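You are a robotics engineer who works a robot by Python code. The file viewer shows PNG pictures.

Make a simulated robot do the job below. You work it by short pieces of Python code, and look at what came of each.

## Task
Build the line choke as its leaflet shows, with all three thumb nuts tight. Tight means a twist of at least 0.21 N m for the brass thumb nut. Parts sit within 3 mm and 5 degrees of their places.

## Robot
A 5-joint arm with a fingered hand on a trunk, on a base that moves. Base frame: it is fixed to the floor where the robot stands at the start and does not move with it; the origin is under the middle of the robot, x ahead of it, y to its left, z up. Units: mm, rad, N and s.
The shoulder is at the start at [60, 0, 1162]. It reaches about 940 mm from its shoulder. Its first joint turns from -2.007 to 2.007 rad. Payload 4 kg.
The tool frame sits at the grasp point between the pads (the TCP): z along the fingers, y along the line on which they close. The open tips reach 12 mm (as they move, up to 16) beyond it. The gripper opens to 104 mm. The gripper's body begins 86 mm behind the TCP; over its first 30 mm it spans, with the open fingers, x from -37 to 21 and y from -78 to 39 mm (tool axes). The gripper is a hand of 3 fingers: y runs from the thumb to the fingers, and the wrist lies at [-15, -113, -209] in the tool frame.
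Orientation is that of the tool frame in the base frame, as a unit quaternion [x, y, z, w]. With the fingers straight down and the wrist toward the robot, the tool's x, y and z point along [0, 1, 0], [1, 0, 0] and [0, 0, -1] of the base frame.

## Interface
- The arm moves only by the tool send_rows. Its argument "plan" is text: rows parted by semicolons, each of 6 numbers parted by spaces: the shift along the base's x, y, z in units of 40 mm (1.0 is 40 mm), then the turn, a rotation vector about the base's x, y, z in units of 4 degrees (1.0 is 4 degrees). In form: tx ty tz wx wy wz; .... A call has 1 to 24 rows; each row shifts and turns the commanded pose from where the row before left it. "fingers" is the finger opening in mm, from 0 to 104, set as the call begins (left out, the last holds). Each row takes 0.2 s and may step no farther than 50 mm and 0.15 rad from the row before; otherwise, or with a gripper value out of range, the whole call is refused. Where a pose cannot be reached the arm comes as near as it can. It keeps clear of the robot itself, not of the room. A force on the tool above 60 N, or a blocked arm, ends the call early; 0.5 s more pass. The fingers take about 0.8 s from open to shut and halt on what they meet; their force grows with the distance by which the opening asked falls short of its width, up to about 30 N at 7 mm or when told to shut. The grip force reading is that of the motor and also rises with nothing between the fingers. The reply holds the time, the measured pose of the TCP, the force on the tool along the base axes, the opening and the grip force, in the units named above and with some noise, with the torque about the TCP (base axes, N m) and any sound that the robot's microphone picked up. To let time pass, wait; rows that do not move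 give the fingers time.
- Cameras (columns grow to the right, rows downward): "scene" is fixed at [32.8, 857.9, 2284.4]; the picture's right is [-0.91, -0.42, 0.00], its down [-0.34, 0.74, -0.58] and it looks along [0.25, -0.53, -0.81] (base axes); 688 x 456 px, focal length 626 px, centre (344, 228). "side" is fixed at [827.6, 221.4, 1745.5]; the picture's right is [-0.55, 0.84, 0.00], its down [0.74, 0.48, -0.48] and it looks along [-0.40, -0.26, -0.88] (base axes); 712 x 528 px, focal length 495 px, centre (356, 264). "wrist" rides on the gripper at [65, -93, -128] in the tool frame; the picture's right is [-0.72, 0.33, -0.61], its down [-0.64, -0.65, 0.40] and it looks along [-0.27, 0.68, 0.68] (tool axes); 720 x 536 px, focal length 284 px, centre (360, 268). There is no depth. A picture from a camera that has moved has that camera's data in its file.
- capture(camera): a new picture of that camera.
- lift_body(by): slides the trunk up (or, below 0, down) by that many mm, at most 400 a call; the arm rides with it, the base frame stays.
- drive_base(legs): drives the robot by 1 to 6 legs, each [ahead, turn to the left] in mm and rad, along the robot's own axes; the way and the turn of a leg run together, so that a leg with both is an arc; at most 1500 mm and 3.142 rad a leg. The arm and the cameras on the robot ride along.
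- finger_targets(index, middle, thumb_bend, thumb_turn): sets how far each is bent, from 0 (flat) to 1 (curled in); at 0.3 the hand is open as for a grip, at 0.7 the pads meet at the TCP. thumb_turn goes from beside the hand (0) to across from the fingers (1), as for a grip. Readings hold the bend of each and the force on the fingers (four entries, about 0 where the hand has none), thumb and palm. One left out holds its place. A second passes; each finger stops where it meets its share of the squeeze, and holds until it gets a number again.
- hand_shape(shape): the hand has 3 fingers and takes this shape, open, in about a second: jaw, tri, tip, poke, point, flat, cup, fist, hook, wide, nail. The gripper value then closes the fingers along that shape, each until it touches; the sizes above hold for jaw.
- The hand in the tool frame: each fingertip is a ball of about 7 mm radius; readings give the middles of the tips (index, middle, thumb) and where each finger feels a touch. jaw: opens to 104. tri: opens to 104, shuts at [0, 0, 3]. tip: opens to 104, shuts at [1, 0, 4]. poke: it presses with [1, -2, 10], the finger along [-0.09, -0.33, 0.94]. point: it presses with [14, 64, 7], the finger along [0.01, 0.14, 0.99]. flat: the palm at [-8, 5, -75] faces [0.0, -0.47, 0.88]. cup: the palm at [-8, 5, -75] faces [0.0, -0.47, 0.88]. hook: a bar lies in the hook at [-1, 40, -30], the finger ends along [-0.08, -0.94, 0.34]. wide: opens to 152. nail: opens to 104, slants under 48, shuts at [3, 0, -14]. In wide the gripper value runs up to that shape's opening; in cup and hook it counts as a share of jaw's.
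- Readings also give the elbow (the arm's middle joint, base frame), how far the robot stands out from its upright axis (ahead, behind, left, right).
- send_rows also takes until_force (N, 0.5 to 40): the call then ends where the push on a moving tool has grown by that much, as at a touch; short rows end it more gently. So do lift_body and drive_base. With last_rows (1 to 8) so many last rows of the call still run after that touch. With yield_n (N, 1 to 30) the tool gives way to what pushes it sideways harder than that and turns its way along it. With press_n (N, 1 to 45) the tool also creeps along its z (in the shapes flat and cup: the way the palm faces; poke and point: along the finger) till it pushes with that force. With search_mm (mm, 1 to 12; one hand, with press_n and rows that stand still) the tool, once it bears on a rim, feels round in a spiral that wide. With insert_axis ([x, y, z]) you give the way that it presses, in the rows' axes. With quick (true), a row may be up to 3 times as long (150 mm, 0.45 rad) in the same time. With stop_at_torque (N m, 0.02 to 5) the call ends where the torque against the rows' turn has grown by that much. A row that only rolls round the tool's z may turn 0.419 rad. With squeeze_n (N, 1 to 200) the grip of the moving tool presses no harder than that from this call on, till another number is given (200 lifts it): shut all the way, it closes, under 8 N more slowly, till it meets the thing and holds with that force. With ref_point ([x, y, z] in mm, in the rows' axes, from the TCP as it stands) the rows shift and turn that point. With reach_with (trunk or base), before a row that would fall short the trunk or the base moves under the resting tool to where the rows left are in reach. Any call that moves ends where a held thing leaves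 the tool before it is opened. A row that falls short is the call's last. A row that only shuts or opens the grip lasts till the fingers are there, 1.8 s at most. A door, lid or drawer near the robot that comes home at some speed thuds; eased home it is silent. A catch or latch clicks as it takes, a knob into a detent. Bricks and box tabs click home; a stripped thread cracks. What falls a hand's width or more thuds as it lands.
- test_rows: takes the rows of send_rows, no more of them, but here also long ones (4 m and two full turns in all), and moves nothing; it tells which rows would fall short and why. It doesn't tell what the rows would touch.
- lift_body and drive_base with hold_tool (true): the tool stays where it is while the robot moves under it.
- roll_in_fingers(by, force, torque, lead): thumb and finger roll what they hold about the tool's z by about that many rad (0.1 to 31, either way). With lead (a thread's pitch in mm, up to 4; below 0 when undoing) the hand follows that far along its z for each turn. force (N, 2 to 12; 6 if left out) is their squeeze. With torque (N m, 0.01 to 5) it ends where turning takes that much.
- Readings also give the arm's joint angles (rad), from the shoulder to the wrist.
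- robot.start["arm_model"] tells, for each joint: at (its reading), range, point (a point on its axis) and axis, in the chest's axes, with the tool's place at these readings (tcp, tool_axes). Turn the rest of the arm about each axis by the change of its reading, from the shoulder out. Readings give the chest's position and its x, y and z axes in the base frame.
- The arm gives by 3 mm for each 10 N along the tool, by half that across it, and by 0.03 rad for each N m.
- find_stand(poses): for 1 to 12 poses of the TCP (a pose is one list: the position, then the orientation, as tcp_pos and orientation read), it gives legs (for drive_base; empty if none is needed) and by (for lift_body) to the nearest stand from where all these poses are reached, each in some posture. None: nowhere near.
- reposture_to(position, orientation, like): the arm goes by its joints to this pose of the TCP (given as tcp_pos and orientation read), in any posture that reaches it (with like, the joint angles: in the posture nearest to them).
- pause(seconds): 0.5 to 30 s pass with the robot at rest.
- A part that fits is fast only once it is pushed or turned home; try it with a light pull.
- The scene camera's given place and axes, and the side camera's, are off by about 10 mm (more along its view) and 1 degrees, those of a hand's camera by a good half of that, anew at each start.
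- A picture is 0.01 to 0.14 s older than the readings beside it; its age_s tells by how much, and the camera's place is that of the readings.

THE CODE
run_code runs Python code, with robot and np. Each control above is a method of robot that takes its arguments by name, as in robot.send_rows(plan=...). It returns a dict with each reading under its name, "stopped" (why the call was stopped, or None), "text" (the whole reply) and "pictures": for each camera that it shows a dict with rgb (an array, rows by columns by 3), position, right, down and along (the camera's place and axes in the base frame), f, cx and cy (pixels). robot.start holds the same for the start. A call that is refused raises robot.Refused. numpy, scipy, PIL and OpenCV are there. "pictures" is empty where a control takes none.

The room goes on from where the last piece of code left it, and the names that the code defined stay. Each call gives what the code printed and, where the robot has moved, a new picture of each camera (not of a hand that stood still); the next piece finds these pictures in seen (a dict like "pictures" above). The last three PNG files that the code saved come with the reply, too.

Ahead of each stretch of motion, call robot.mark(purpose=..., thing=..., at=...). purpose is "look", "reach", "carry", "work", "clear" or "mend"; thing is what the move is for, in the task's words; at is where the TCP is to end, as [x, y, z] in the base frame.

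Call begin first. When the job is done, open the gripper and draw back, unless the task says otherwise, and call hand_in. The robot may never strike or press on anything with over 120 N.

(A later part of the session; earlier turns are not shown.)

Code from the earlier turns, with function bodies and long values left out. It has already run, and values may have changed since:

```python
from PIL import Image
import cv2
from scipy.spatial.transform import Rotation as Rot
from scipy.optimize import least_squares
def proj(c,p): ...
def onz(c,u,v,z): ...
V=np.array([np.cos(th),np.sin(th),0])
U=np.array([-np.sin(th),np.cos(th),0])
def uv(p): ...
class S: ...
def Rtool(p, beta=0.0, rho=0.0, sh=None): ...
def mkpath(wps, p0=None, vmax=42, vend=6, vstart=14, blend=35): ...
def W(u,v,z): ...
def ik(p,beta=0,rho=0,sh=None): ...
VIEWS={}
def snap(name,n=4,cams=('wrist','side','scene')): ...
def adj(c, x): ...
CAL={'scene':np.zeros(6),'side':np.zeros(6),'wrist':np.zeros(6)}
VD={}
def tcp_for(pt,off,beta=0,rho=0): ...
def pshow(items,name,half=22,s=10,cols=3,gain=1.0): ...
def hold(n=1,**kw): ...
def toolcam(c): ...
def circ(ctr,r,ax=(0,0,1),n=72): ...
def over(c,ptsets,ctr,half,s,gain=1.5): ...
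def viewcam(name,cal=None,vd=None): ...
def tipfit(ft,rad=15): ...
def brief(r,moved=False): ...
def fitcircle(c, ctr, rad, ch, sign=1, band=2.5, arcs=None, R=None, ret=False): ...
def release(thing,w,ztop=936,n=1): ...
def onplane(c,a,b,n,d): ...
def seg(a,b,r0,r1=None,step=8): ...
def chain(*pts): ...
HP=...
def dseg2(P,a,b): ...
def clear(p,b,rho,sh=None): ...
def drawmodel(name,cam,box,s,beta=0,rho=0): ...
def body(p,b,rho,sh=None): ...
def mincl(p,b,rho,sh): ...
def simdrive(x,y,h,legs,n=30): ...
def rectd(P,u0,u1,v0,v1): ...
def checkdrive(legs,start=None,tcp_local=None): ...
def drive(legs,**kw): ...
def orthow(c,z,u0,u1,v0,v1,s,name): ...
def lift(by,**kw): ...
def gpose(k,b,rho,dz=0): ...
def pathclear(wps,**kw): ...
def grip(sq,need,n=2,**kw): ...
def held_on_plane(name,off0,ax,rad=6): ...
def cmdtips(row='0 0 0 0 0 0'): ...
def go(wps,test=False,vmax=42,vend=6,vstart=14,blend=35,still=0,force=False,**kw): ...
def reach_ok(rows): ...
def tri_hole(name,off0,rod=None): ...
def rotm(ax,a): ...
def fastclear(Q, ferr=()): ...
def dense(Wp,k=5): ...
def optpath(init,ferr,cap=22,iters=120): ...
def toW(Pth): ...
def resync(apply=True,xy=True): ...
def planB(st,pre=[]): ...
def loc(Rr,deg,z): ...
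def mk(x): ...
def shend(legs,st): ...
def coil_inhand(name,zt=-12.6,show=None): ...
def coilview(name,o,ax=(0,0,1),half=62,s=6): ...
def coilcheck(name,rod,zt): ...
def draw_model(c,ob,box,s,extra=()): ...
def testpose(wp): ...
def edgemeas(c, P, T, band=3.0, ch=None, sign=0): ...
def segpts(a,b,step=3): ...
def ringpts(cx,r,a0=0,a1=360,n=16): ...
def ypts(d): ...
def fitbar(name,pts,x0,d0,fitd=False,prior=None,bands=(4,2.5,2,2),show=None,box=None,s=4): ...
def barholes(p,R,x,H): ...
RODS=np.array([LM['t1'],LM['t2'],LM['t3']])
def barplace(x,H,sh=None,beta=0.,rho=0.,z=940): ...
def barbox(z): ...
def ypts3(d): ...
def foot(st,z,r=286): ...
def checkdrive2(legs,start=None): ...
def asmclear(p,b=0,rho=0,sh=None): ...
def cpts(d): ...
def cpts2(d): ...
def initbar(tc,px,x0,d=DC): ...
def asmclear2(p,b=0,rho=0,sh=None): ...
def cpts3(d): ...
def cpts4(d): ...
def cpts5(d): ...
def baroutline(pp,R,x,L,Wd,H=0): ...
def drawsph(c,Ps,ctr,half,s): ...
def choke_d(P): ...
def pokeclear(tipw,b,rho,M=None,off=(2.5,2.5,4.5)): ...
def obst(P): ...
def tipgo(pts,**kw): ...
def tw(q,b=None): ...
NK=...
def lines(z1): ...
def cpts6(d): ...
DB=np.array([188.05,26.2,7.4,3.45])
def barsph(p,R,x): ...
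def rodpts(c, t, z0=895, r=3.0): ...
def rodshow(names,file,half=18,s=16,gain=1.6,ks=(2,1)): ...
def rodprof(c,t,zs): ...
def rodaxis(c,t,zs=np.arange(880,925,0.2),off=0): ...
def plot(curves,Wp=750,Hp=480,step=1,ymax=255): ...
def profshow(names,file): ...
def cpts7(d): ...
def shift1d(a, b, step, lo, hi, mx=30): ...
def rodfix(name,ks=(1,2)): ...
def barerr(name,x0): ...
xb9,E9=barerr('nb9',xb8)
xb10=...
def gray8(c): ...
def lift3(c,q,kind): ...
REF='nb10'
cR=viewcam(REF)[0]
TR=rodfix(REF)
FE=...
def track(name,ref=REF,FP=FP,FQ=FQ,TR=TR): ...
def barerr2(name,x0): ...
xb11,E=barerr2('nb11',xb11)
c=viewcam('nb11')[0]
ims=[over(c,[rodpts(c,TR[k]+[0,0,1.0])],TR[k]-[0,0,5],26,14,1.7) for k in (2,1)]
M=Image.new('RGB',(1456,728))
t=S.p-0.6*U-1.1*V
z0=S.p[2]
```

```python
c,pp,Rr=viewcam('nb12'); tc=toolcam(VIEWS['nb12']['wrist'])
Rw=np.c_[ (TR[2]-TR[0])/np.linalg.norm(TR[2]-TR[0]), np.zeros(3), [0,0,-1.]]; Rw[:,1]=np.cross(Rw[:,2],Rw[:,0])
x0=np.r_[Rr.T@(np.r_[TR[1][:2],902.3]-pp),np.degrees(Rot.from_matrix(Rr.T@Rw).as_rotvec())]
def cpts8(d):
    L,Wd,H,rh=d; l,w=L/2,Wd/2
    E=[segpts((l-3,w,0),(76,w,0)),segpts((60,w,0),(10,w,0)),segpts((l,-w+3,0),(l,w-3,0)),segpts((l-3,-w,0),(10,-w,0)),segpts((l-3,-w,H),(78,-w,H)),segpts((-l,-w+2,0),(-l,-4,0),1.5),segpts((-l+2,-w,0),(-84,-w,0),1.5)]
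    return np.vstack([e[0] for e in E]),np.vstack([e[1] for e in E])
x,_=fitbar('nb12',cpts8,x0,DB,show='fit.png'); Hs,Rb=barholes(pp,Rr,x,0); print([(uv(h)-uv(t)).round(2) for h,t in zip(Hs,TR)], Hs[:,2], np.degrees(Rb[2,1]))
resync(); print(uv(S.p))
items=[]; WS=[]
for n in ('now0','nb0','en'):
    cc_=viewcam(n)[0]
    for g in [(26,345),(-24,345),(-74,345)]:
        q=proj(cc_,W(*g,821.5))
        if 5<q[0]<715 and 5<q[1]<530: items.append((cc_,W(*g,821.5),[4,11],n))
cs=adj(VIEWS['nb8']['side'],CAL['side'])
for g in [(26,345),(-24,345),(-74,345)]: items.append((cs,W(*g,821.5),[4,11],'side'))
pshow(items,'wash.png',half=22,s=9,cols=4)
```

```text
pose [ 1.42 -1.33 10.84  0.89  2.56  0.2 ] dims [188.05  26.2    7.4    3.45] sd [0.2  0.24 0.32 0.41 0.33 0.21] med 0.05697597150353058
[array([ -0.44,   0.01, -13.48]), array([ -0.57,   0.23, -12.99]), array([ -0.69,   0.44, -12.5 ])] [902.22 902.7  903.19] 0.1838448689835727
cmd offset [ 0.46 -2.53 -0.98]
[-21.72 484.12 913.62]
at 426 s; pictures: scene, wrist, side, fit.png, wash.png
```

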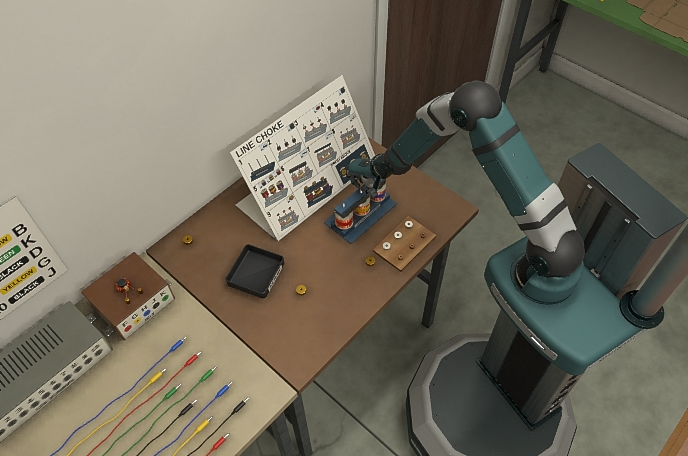

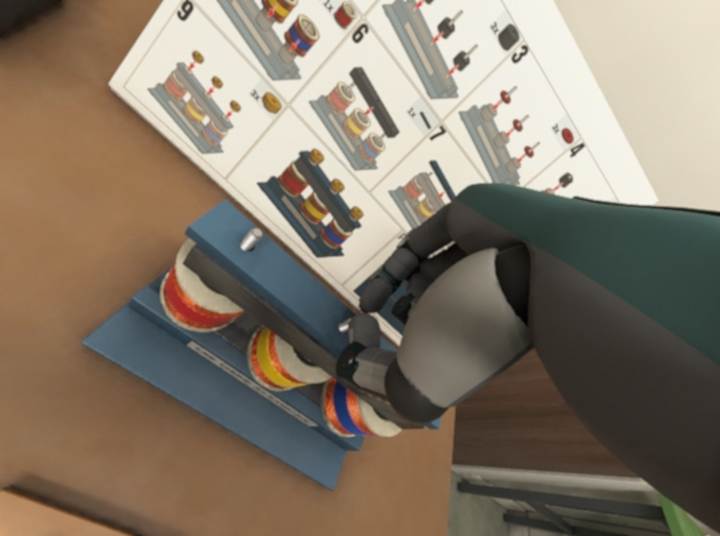

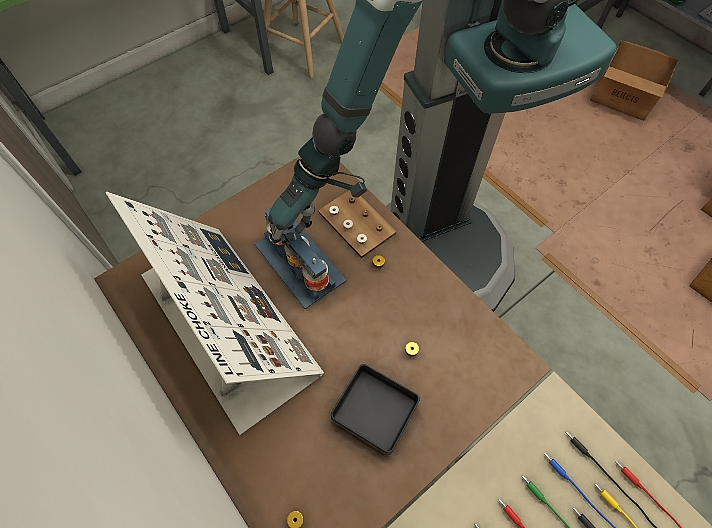

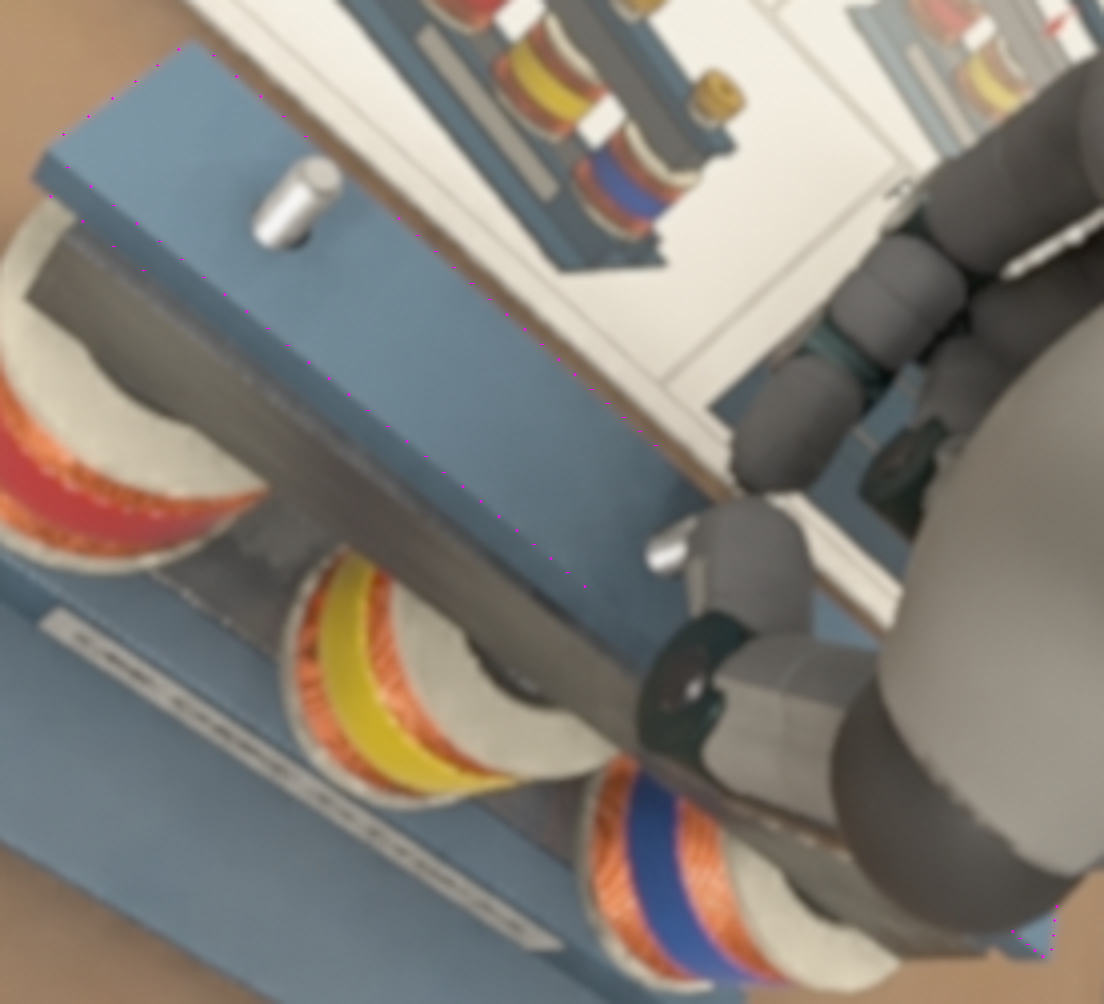

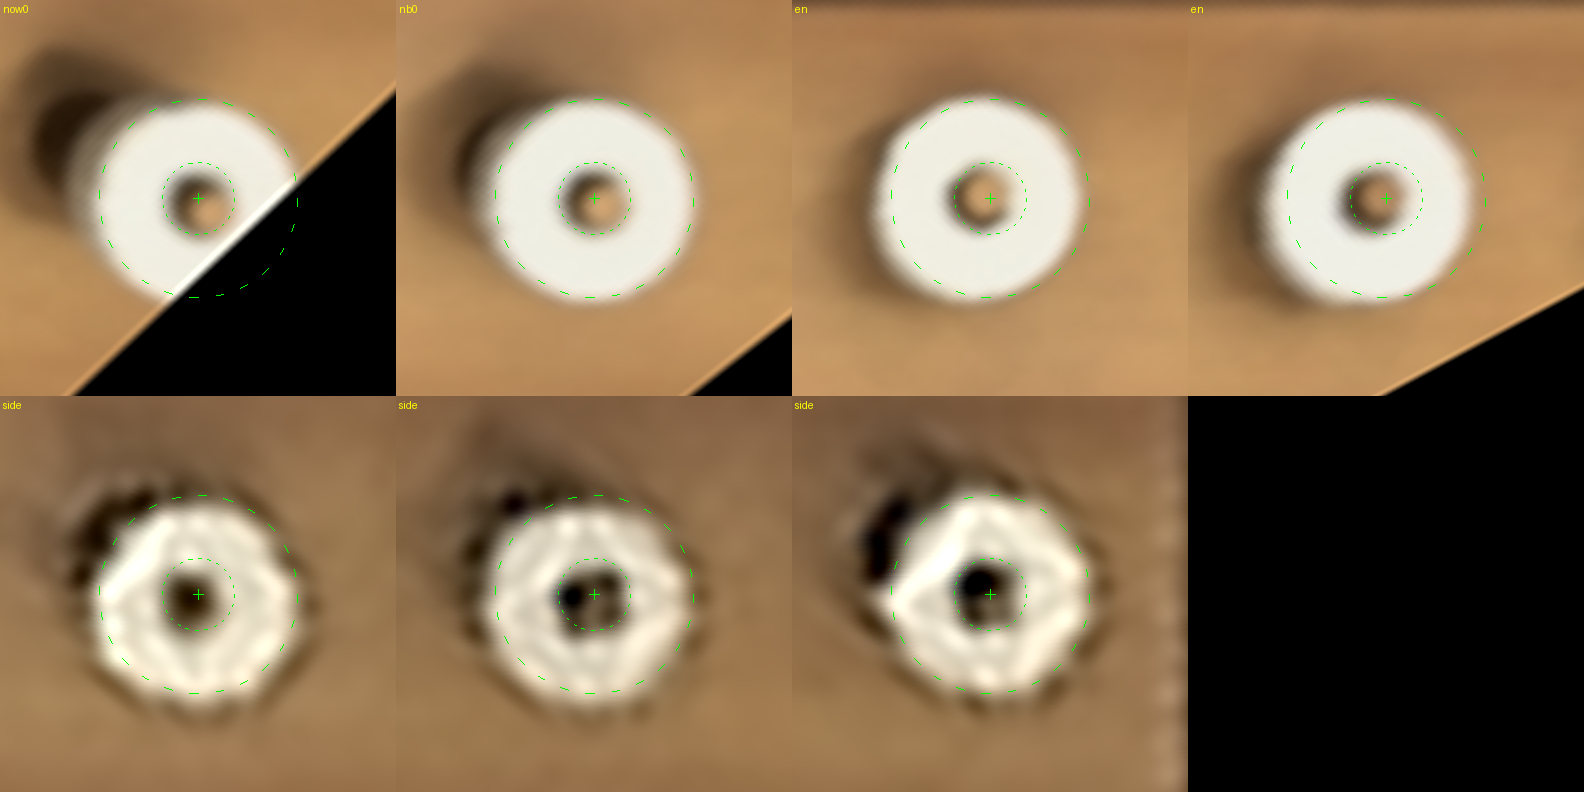

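```python
for n in ('h6','g4','g5','p6','h7','p7','h8','p8','hD','gD','pD','hE','gE','gE2','pE','hF','gF','gF2','pF'):
    r_=VIEWS[n]['r']; print(n, r_['time_s'], uv(r_['tcp_pos']).round(1), 'touch',r_.get('touch'),'tips', r_['fingertips'], 'w',r_['width'], r_['finger forces'])
WH=(0.3,0.4,0.6)
res={}
for n in ('nb0','en','cb0','fl','ps1','ps2'):
    cc_=viewcam(n)[0]
    for i,g in enumerate([(-74,345),(-24,345),(26,345)]):
        q=proj(cc_,W(*g,821.5))
        if 22<q[0]<698 and 22<q[1]<514:
            ctr,rr,e=fitcircle(cc_,W(*g,821.5),3.8,(-0.1,0,1),sign=-1,band=2); ctr2,rr2,e2=fitcircle(cc_,ctr,11.2,(-0.1,0,1))
            print(n,i,uv(ctr).round(1),round(rr,2),round(e,2),uv(ctr2).round(1),round(rr2,2),round(e2,2),'cam',uv(cc_['position']).round())
```

```text
h6 58.3 [ 28.7 295.  841.5] touch None tips [[6.8, 27.1, 4.1], [-10.9, 27.1, 4.0], [-0.5, -27.9, 3.1]] w 40.5 [0.0, 0.0, 0.0, 0.0, 0.0, 0.1]
g4 60.9 [ 28.7 292.2 825.1] touch [[3.6, 14.3, 4.2], [-7.9, 13.5, 4.2], [0.6, -14.0, 3.3]] tips [[6.3, 19.1, 3.9], [-10.4, 17.7, 3.8], [0.5, -19.3, 3.2]] w 21.4 [3.8, 3.6, 0.1, 0.0, 6.9, 0.1]
g5 62.0 [ 27.9 292.7 843.4] touch [[3.2, 13.9, 4.0], [-8.8, 13.7, 3.8], [1.0, -13.8, 2.8]] tips [[6.8, 17.9, 3.9], [-10.5, 16.4, 3.9], [0.7, -19.7, 2.9]] w 23.7 [3.0, 3.3, 0.0, 0.1, 5.7, 0.1]
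p6 64.1 [ 50.2 484.1 946.7] touch [[2.7, 13.9, 4.9], [-7.6, 13.0, 4.0], [0.4, -13.5, 2.8]] tips [[6.8, 17.9, 3.9], [-10.5, 16.4, 3.9], [0.7, -19.7, 2.9]] w 23.7 [3.1, 3.4, 0.0, 0.0, 5.5, 0.0]
h7 73.8 [-23.1 293.2 842.4] touch None tips [[6.9, 27.1, 4.4], [-11.2, 26.9, 3.3], [0.3, -28.2, 2.3]] w 38.6 [0.0, 0.1, 0.1, 0.0, 0.0, 0.0]
p7 78.5 [-18.3 485.4 948.5] touch [[6.1, 14.1, 4.2], [-9.5, 11.9, 4.5], [0.9, -13.8, 3.6]] tips [[7.2, 19.0, 4.9], [-11.3, 17.7, 4.2], [0.4, -19.2, 3.1]] w 20.8 [5.4, 2.4, 0.1, 0.0, 7.5, 0.0]
h8 87.9 [-74.6 295.4 843.4] touch None tips [[5.5, 27.4, 3.9], [-10.6, 26.3, 4.7], [-0.1, -28.3, 2.9]] w 38.4 [0.0, 0.0, 0.1, 0.0, 0.1, 0.1]
p8 91.0 [-71.9 295.8 843.6] touch None tips [[5.5, 5.8, 4.2], [-11.0, 10.9, 3.9], [-0.6, -11.6, 2.5]] w 4.2 [0.1, 0.1, 0.0, 0.0, 0.0, 0.0]
hD 136.5 [-192.5  800.5  841. ] touch None tips [[6.5, 28.9, 3.9], [-11.1, 29.3, 3.2], [-0.2, -28.9, 3.0]] w 43.7 [0.0, 0.1, 0.1, 0.0, 0.0, 0.0]
gD 140.4 [-194.8  801.   815.8] touch [[3.8, 12.0, 3.7], [-10.0, 12.4, 4.6], [-0.2, -13.7, 3.7]] tips [[4.9, 15.8, 3.4], [-11.0, 18.4, 3.8], [0.8, -18.8, 3.1]] w 22.4 [6.7, 4.9, 0.1, 0.1, 10.8, 0.0]
pD 147.4 [ 48.9 479.5 958.7] touch [[4.4, 12.0, 3.6], [-9.7, 14.2, 4.2], [-0.5, -13.7, 3.6]] tips [[7.1, 14.0, 2.6], [-11.0, 18.4, 3.8], [2.1, -18.1, 3.6]] w 20.2 [8.8, 9.9, 0.1, 0.1, 14.5, 0.1]
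hE 163.0 [-36.5 809.7 831.1] touch None tips [[6.4, 28.1, 3.6], [-10.3, 28.3, 2.5], [-0.3, -29.7, 3.3]] w 43.3 [0.0, 0.1, 0.1, 0.0, 0.0, 0.1]
gE 167.2 [-41.4 801.9 816.6] touch [[4.3, 9.5, 3.9], [-9.9, 9.7, 4.0], [-2.1, -18.2, 1.6]] tips [[6.3, 14.2, 3.2], [-11.1, 14.9, 3.3], [-0.1, -22.6, 2.8]] w 23.1 [6.3, 3.4, 0.0, 0.0, 9.3, 0.1]
gE2 170.4 [-181.4  810.3  835.2] touch [[4.6, 8.8, 3.9], [-9.0, 10.2, 4.0], [-1.2, -16.7, 2.9]] tips [[6.2, 13.4, 4.2], [-11.6, 14.4, 4.0], [0.0, -21.8, 3.4]] w 21.5 [8.1, 5.7, 0.0, 0.0, 12.7, 0.1]
pE 175.0 [-15.3 476.3 959.6] touch [[5.8, 9.8, 3.1], [-10.9, 10.4, 3.9], [-0.7, -17.3, 2.6]] tips [[6.2, 13.4, 4.2], [-11.0, 14.9, 3.5], [0.0, -21.8, 3.4]] w 21.1 [7.2, 5.6, 0.1, 0.0, 11.7, 0.1]
hF 190.2 [125.6 812.  842.1] touch None tips [[6.1, 28.4, 3.4], [-11.0, 27.6, 3.5], [0.0, -29.8, 3.1]] w 42.5 [0.1, 0.1, 0.0, 0.0, 0.1, 0.0]
gF 193.8 [126.6 805.4 816.1] touch [[4.2, 13.7, 4.3], [-10.2, 13.5, 4.1], [-1.0, -12.1, 2.4]] tips [[5.9, 17.9, 2.6], [-11.6, 18.3, 3.1], [0.4, -19.4, 2.2]] w 24.6 [5.6, 4.0, 0.1, 0.0, 9.3, 0.0]
gF2 197.8 [-184.   809.9  833.6] touch [[3.7, 14.0, 4.0], [-9.9, 14.3, 4.4], [-0.9, -12.7, 3.0]] tips [[6.3, 18.5, 3.9], [-11.2, 19.4, 4.5], [0.1, -17.2, 2.4]] w 22.7 [7.3, 5.5, 0.0, 0.0, 12.3, 0.0]
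pF 202.2 [-92.2 478.  960.2] touch [[5.3, 12.2, 4.0], [-9.9, 14.6, 3.7], [-1.5, -13.1, 2.9]] tips [[7.4, 17.2, 3.8], [-11.2, 19.4, 4.5], [0.1, -17.2, 2.4]] w 22.2 [7.0, 5.8, 0.1, 0.1, 12.7, 0.1]
nb0 2 [ 25.7 344.4 821.5] 3.53 0.06 [ 26.3 344.6 821.5] 11.2 0.11 cam [ 200.  412. 1051.]
en 1 [-22.6 344.6 821.5] 3.48 0.06 [-22.1 344.5 821.5] 11.19 0.11 cam [ 126.  289. 1055.]
en 2 [ 27.1 344.9 821.5] 3.5 0.05 [ 27.4 344.8 821.5] 11.19 0.13 cam [ 126.  289. 1055.]
cb0 1 [-23.4 344.1 821.5] 3.53 0.1 [-23.3 344.2 821.5] 11.06 0.07 cam [ -40.  385. 1075.]
cb0 2 [ 26.5 344.3 821.5] 3.59 0.06 [ 26.3 344.6 821.5] 11.1 0.08 cam [ -40.  385. 1075.]
fl 0 [-75.5 344.2 821.5] 3.14 0.11 [-75.  344.6 821.5] 11.43 0.15 cam [ 128.  462. 1116.]
fl 1 [-24.9 343.2 821.5] 3.39 0.06 [-24.4 343.4 821.5] 11.4 0.14 cam [ 128.  462. 1116.]
fl 2 [ 25.2 343.5 821.5] 3.5 0.04 [ 25.4 343.8 821.5] 11.26 0.08 cam [ 128.  462. 1116.]
ps1 0 [-74.  344.7 821.5] 3.54 0.09 [-74.  345.3 821.5] 11.18 0.05 cam [ -31.  509. 1025.]
ps1 1 [-23.5 343.8 821.5] 3.51 0.06 [-23.4 344.1 821.5] 11.08 0.08 cam [ -31.  509. 1025.]
ps1 2 [ 26.4 344.  821.5] 3.62 0.06 [ 26.4 344.5 821.5] 11.03 0.09 cam [ -31.  509. 1025.]
ps2 0 [-74.3 344.5 821.5] 3.35 0.14 [-73.9 345.  821.5] 11.16 0.08 cam [  44.  499. 1020.]
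ps2 1 [-23.8 343.4 821.5] 3.49 0.11 [-23.6 343.8 821.5] 11.12 0.06 cam [  44.  499. 1020.]
ps2 2 [ 26.1 343.8 821.5] 3.57 0.05 [ 26.1 344.3 821.5] 11.06 0.08 cam [  44.  499. 1020.]
at 426 s; pictures: none, as the robot has not moved
```

```python
WSH={1:W(-74.2,344.8,821.5),2:W(-23.5,344.0,821.5),3:W(26.3,344.4,821.5)}
OFFW=np.array([-2.2,-0.5,0])
pt=tcp_for(WSH[2],OFFW)
wps=[(S.p[0],S.p[1],930,0,0),(*W(-21,400,925),0,0),(pt[0],pt[1],880,0,0),(pt[0],pt[1],850,0,0)]
for q in mkpath(wps,vmax=25,blend=30):
    R=Rtool(q[:3],q[3],q[4]); Pw=np.c_[q[:3]+NK['idx'][:,:3]@R.T,NK['idx'][:,3]]; Pw[:,2]-=7.5*0
    print(uv(q[:3]).round(),{k:round(float(x.min())) for k,x in choke_d(Pw).items()},round(ik(q[:3])['D']))
if go(wps,test=True,blend=30):
    robot.mark(purpose='reach',thing='white washer',at=[float(pt[0]),float(pt[1]),823.5])
    r=go(wps,blend=30,vstart=8,fingers=30)
    r=robot.hand_shape(shape='jaw'); brief(r); print(r['fingertips'])
o=snap('w2h',4,('wrist','side'))
```

```text
[-22. 484. 924.] {'yoke': 36, 'rail': 102, 'coil': 58, 'rod': 25, 'leaf': 117} 451
[-22. 464. 929.] {'yoke': 40, 'rail': 107, 'coil': 63, 'rod': 19, 'leaf': 136} 431
[-21. 441. 927.] {'yoke': 38, 'rail': 105, 'coil': 61, 'rod': 20, 'leaf': 156} 409
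[-21. 418. 925.] {'yoke': 41, 'rail': 104, 'coil': 60, 'rod': 32, 'leaf': 174} 386
[-21. 396. 918.] {'yoke': 47, 'rail': 102, 'coil': 60, 'rod': 45, 'leaf': 190} 366
[-21. 376. 906.] {'yoke': 53, 'rail': 98, 'coil': 62, 'rod': 59, 'leaf': 201} 350
[-21. 358. 891.] {'yoke': 63, 'rail': 97, 'coil': 64, 'rod': 72, 'leaf': 209} 336
[-21. 346. 872.] {'yoke': 70, 'rail': 91, 'coil': 67, 'rod': 82, 'leaf': 211} 330
[-21. 345. 856.] {'yoke': 68, 'rail': 82, 'coil': 63, 'rod': 83, 'leaf': 206} 336
[-21. 345. 850.] {'yoke': 68, 'rail': 79, 'coil': 61, 'rod': 83, 'leaf': 204} 338
8 rows ok
t 427.8 tcp [322.2, -127.4, 850.0] cmd [ 321.  -127.4  850. ] F [-0.4, -0.2, 0.4] T [-0.01, 0.0, 0.01] w 29.7 g 0.1 [0.0, 0.1, 0.0, 0.0, 0.0, 0.0]
   > stops so far: 1
t 428.7 tcp [322.4, -127.4, 850.1] cmd [ 321.  -127.4  850. ] F [0.1, 0.4, 0.6] T [0.01, 0.01, 0.01] w 96.7 g 0.0 [0.0, 0.0, 0.0, 0.0, 0.1, 0.1]
   > stops so far: 1
[[5.2, 56.2, 4.4], [-8.8, 52.7, 5.1], [2.0, -58.3, 2.1]]
at 430 s; pictures: scene, wrist, side
```

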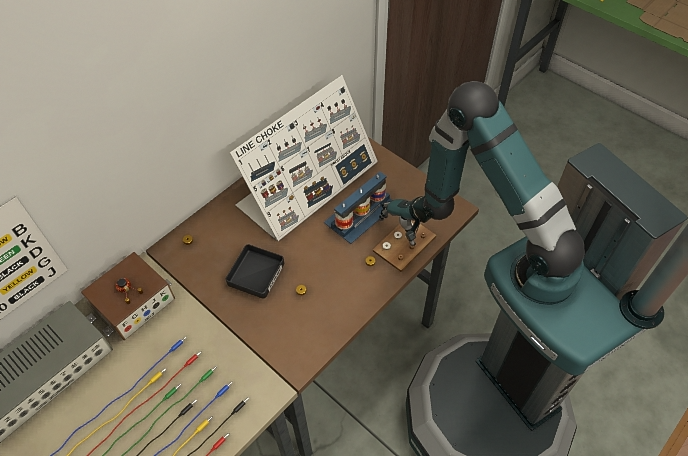

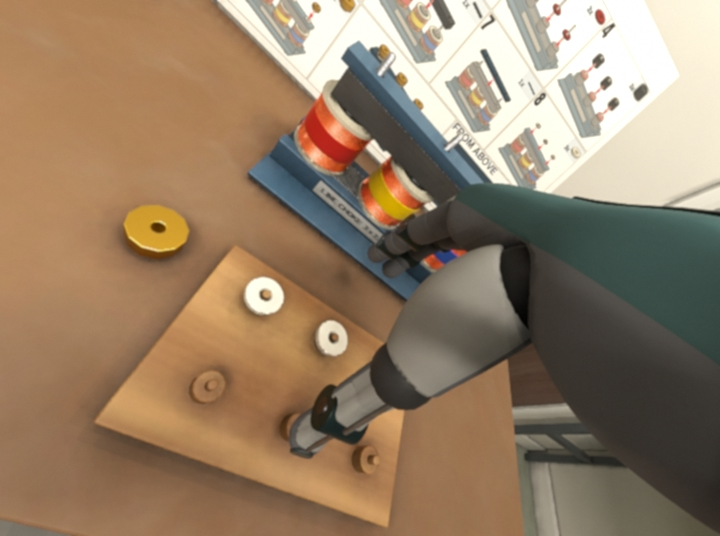

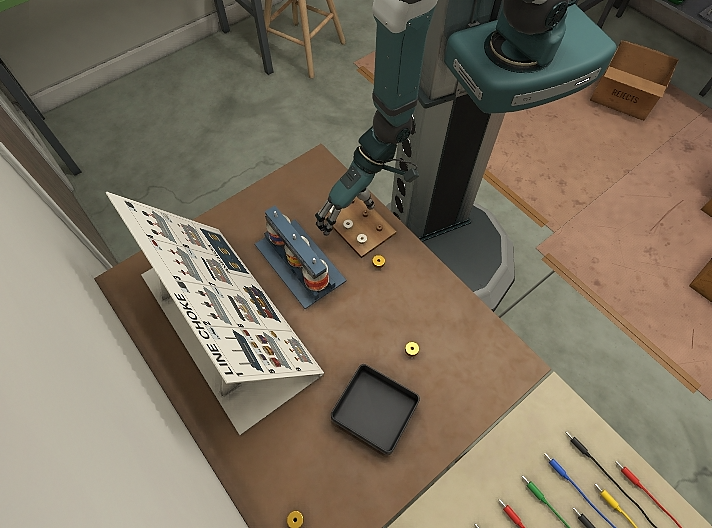

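```python
BL=(-0.1,0,1)
c,pp,Rr=viewcam('w2h'); print(uv(pp),uv(S.p))
obs=[]
for k in (2,3):
    ctr,rr,e=fitcircle(c,WSH[k],11.15,BL,arcs=[(-10,190)] ); print(k,uv(ctr).round(2),round(rr,2),round(e,2))
    ctr,rr,e=fitcircle(c,WSH[k],3.5,BL,sign=-1,band=1.5,arcs=[(180,360)]); print('  hole',uv(ctr).round(2),round(rr,2),round(e,2))
ims=[over(c,[circ(WSH[k],11.15),circ(WSH[k]-[0,0,3],11.15),circ(WSH[k],3.5)],WSH[k],30,12,1.0) for k in (3,2)]
g=W(27,294,818); ims.append(over(c,[circ(g,8)],g,30,12,1.0))
M=Image.new('RGB',(2160,720)); [M.paste(im,(i*720,0)) for i,im in enumerate(ims)]; M.save('wash.png')
```

```text
[-21.4  345.58 850.19] [-21.37 344.74 850.  ]
2 [-23.77 344.49 821.5 ] 11.24 0.06
  hole [-23.92 344.61 821.5 ] 3.42 0.06
3 [ 25.94 344.85 821.5 ] 11.13 0.04
  hole [ 25.88 345.01 821.5 ] 3.59 0.02
at 430 s; pictures: none, as the robot has not moved
```

```python
M.resize((1920,640),Image.LANCZOS).save('wash.png')
```

```text
at 430 s; pictures: wash.png
```

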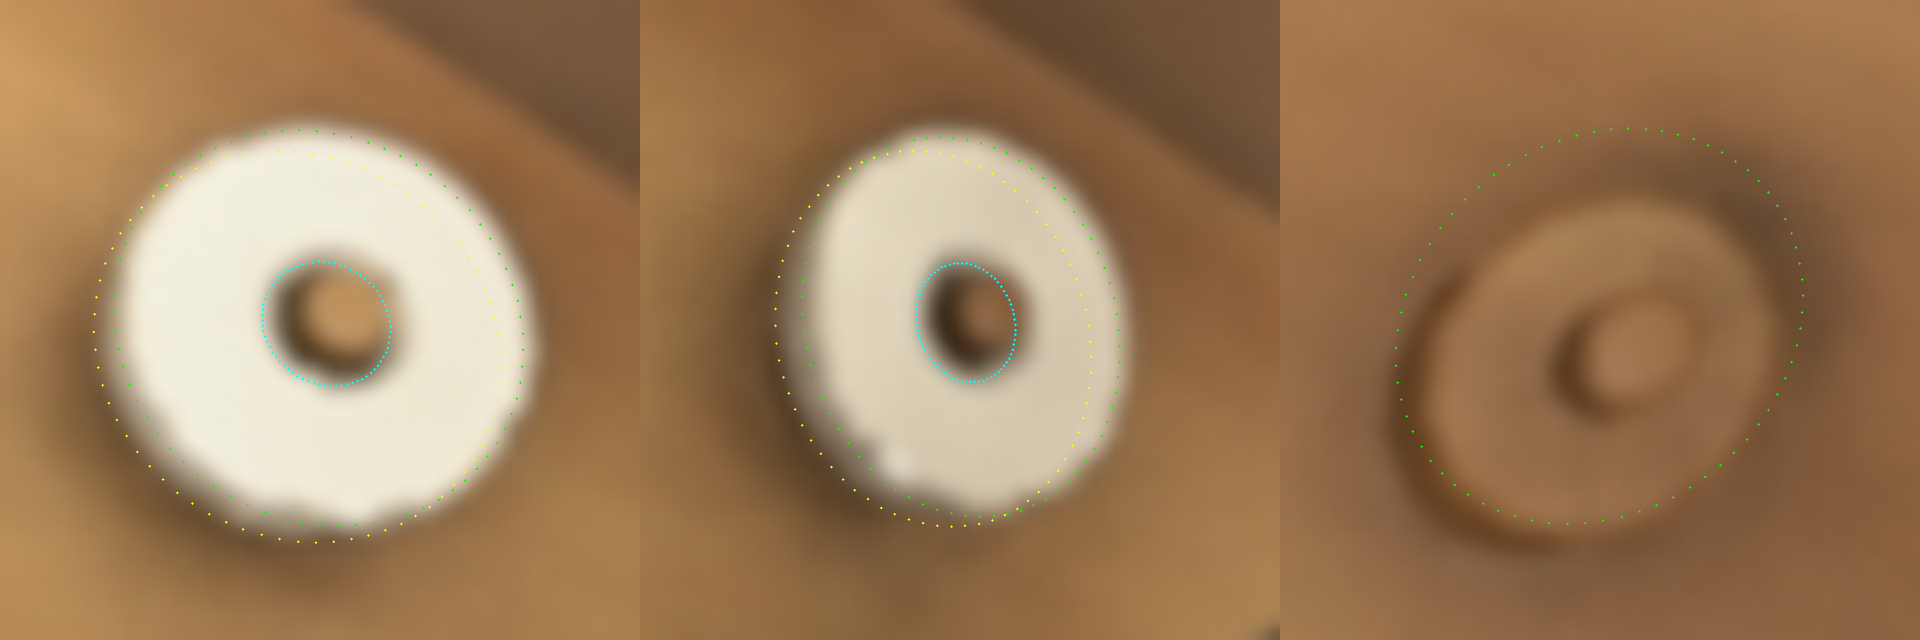

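```python
def washfit(name,g,rad=11.15,arcs=[(-10,190)]):
    c,pp,Rr=viewcam(name); ctr,rr,e=fitcircle(c,g,rad,BL,arcs=arcs); h,rh,e2=fitcircle(c,ctr,3.5,BL,sign=-1,band=1.5,arcs=[(180,360)])
    print(name,'rim',uv(ctr).round(2),round(rr,2),round(e,2),'hole',uv(h).round(2),round(rh,2),'tool',(Rr.T@(ctr-pp)).round(2)); return ctr,rr,Rr.T@(ctr-pp)
ctr,_,off=washfit('w2h',WSH[2]+[0,0,0.3])
t=S.p+S.R@np.r_[(off-OFFW)[:2],0]
r=go([(t[0],t[1],838),(t[0],t[1],823.6)],vmax=9,vstart=5,vend=3,blend=5,fingers=34,squeeze_n=7,still=1); print(r['fingertips'])
o=snap('w2t',4,('wrist','side'))
for k in (2,3): washfit('w2t',WSH[k]+[0,0,0.3])
print(uv(viewcam('w2t')[1]))
Image.fromarray(np.clip(o['wrist']['rgb'],0,255).astype(np.uint8)).crop((240,220,440,420)).resize((1000,1000),Image.BICUBIC).save('w.png')
```

```text
w2h rim [-23.62 344.33 821.8 ] 11.22 0.06 hole [-23.78 344.47 821.8 ] 3.43 tool [-2.32 -1.04 28.4 ]
t 434.1 tcp [321.6, -126.5, 824.6] cmd [ 320.5 -127.3  823.6] F [-0.4, 0.3, 0.3] T [0.0, -0.01, -0.01] w 34.3 g 0.1 [0.1, 0.0, 0.0, 0.0, 0.0, 0.0]
   > stops so far: 1
[[5.9, 21.5, 4.9], [-11.3, 24.1, 3.6], [-0.3, -23.9, 3.1]]
w2t rim [-24.24 344.06 821.8 ] 11.24 0.07 hole [-24.56 344.17 821.8 ] 3.58 tool [-3.34 -0.47  2.26]
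w2t rim [ 25.55 344.38 821.8 ] 11.17 0.05 hole [ 25.47 344.63 821.8 ] 3.66 tool [46.21 -5.35  2.26]
[-20.96 344.88 824.06]
at 434 s; pictures: scene, wrist, side, w.png
```

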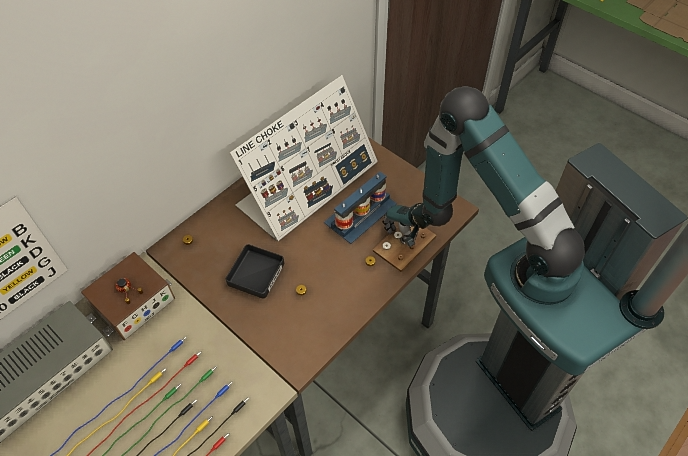

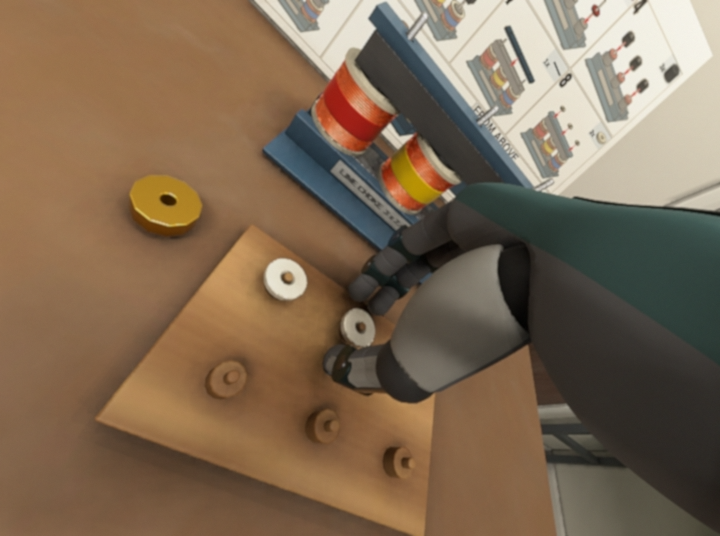

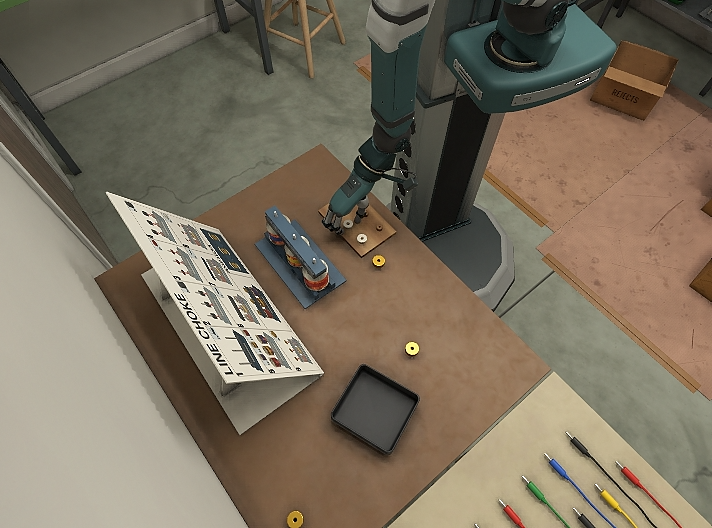

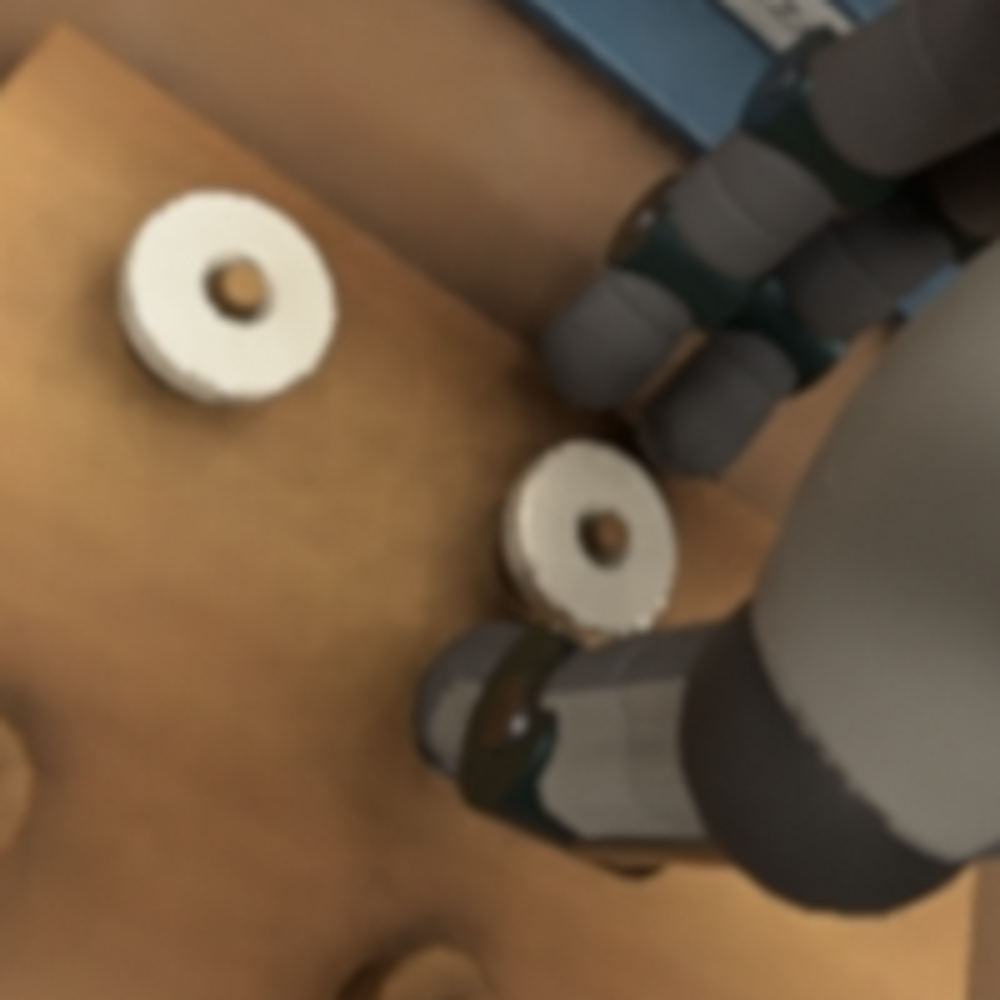

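```python
t=S.p+S.R@np.array([-1.0,0,0.5])
r=go([t],vmax=1.2,vstart=1.2,vend=1.2,fingers=0,squeeze_n=7,still=4); print(r['fingertips'])
if r['finger forces'][4]<4: r=hold(3); print(r['fingertips'])
o=snap('w2g',3,('wrist',)); washfit('w2g',WSH[2]+[0,0,0.3],arcs=[(-30,30),(150,215)]); washfit('w2g',WSH[3]+[0,0,0.3])
Image.fromarray(np.clip(o['wrist']['rgb'],0,255).astype(np.uint8)).crop((240,220,440,420)).resize((1000,1000),Image.BICUBIC).save('w.png')
```

```text
t 435.6 tcp [321.5, -127.4, 823.4] cmd [ 320.1 -128.2  823.1] F [-0.3, 0.0, 0.1] T [-0.03, 0.0, 0.01] w 14.8 g 4.9 [2.2, 1.9, 0.1, 0.0, 4.1, 0.0]
   > mean force: [-0.1, 0.13, 0.12]
   > touch: [[3.1, 7.9, 2.4], [-8.2, 8.4, 3.8], [-0.2, -11.1, 2.7]]
   > stops so far: 1
[[6.5, 12.0, 4.1], [-10.9, 11.9, 4.2], [0.4, -17.9, 3.3]]
w2g rim [-24.39 341.95 821.8 ] 11.84 0.2 hole [-24.48 343.24 821.8 ] 2.49 tool [-2.74 -2.93  1.61]
w2g rim [ 25.82 344.02 821.8 ] 11.03 0.03 hole [ 25.88 343.88 821.8 ] 3.41 tool [47.42 -6.19  1.61]
at 436 s; pictures: scene, wrist, side, w.png
```

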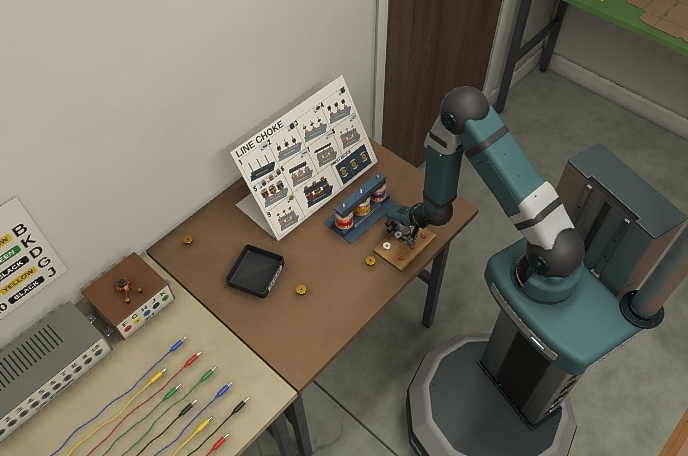

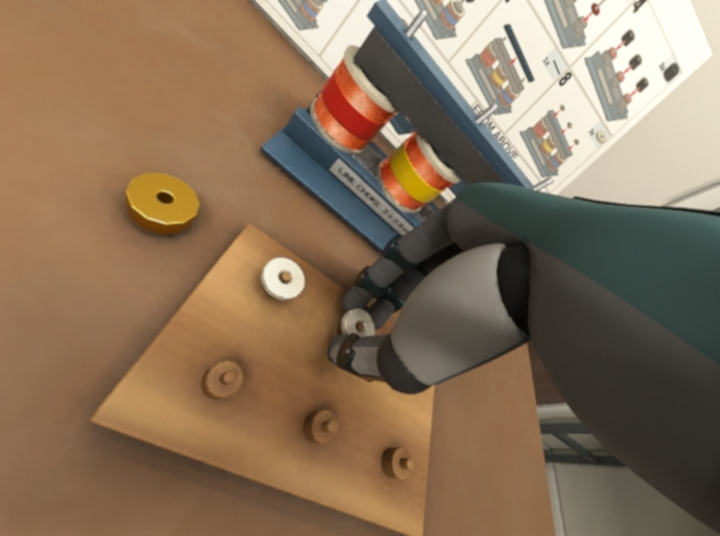

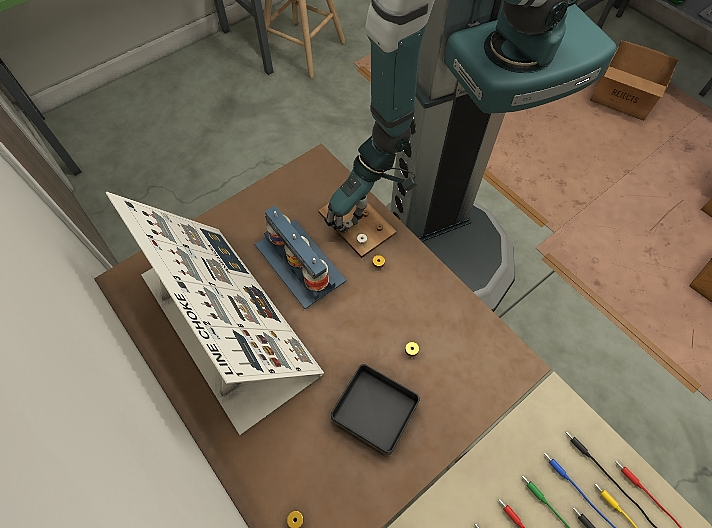

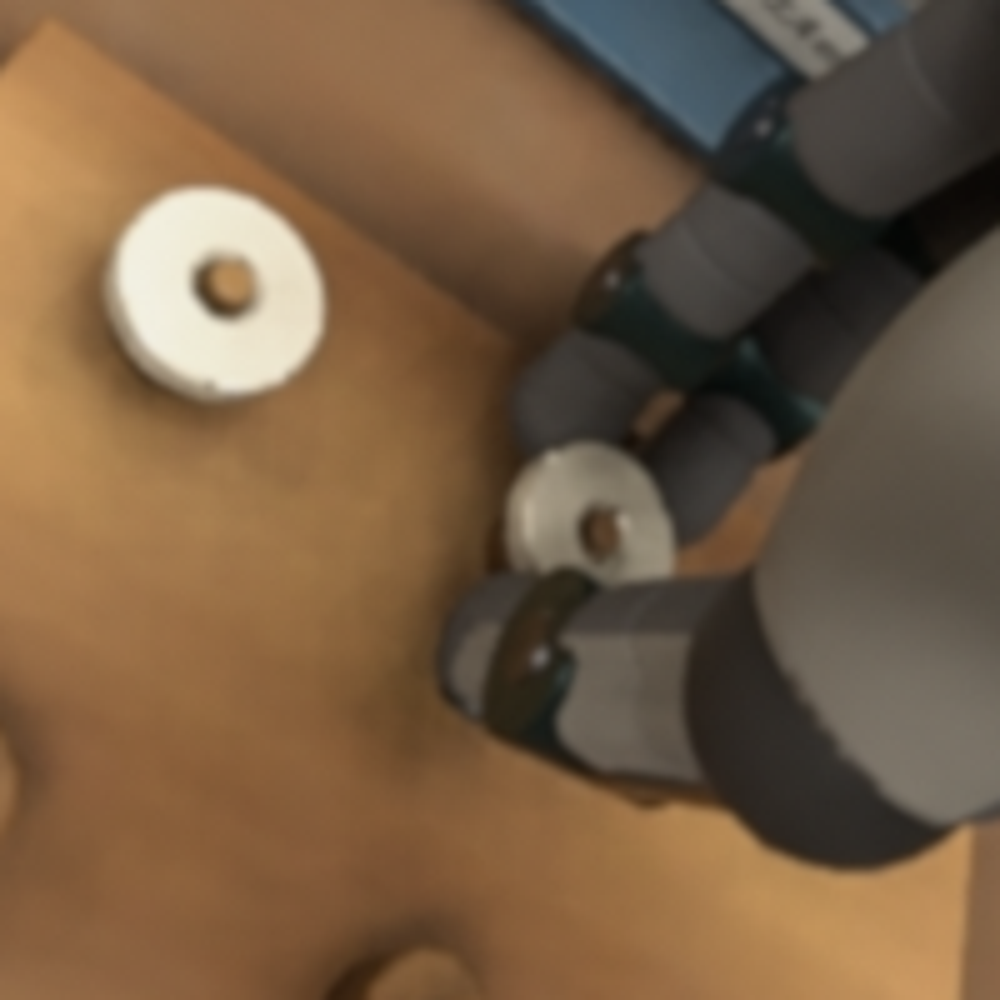

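```python
def carrypath(k,off,zh=938):
    pt=tcp_for(np.r_[RODS[k-1][:2],zh],np.r_[off[:2],0]); s0=S.p.copy()
    mid=0.55*s0+0.45*pt
    return [(s0[0],s0[1],s0[2]+45),(mid[0],mid[1],944),(*(pt[:2]*0.9+s0[:2]*0.1),946),(pt[0],pt[1],zh)],pt
def chk(wps,**kw):
    worst=[]
    for q in mkpath(wps,vmax=6,vstart=6,vend=6,**kw):
        R=Rtool(q[:3],q[3],q[4]); Pw=np.vstack([np.c_[q[:3]+P[:,:3]@R.T,P[:,3]] for P in HP.values()]+[np.r_[q[:3]+R@[-2,0,4],12][None]])
        d=choke_d(Pw); d['yoke']=choke_d(Pw-[0,0,8,0])['yoke']; worst.append(min((round(float(v_.min()),1),k,round(q[2])) for k,v_ in d.items()))
    print(sorted(worst)[:3]); return min(worst)[0]
wps,pt=carrypath(2,np.array([-2.4,-0.8]))
m=chk(wps,blend=35)
if m>4 and go(wps,test=True,vmax=35,vstart=6):
    robot.mark(purpose='carry',thing='white washer',at=[float(pt[0]),float(pt[1]),913.])
    r=go(wps,vmax=35,vstart=6,still=1); print(r['fingertips'])
o=snap('w2p',4,('wrist','side'))
Image.fromarray(np.clip(o['wrist']['rgb']*1.15,0,255).astype(np.uint8)).crop((180,190,430,440)).resize((1250,1250),Image.BICUBIC).save('w.png')
```

```text
[(5.0, 'rod', 938), (7.9, 'rod', 941), (11.5, 'rod', 944)]
9 rows ok
t 437.4 tcp [390.7, -149.1, 940.2] cmd [ 391.3 -148.7  939.1] F [0.3, 0.1, 0.2] T [-0.01, 0.01, 0.01] w 0.1 g 5.1 [0.1, 0.0, 0.0, 0.0, 0.1, 0.0]
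   > heard: thud
   > stops so far: 1
   > stopped in row 7: the held thing left the tool; the commanded pose is now the measured one
[[6.7, 3.7, 4.5], [-10.9, 2.6, 3.9], [-0.8, -6.9, 2.6]]
at 438 s; pictures: scene, wrist, side, w.png
```

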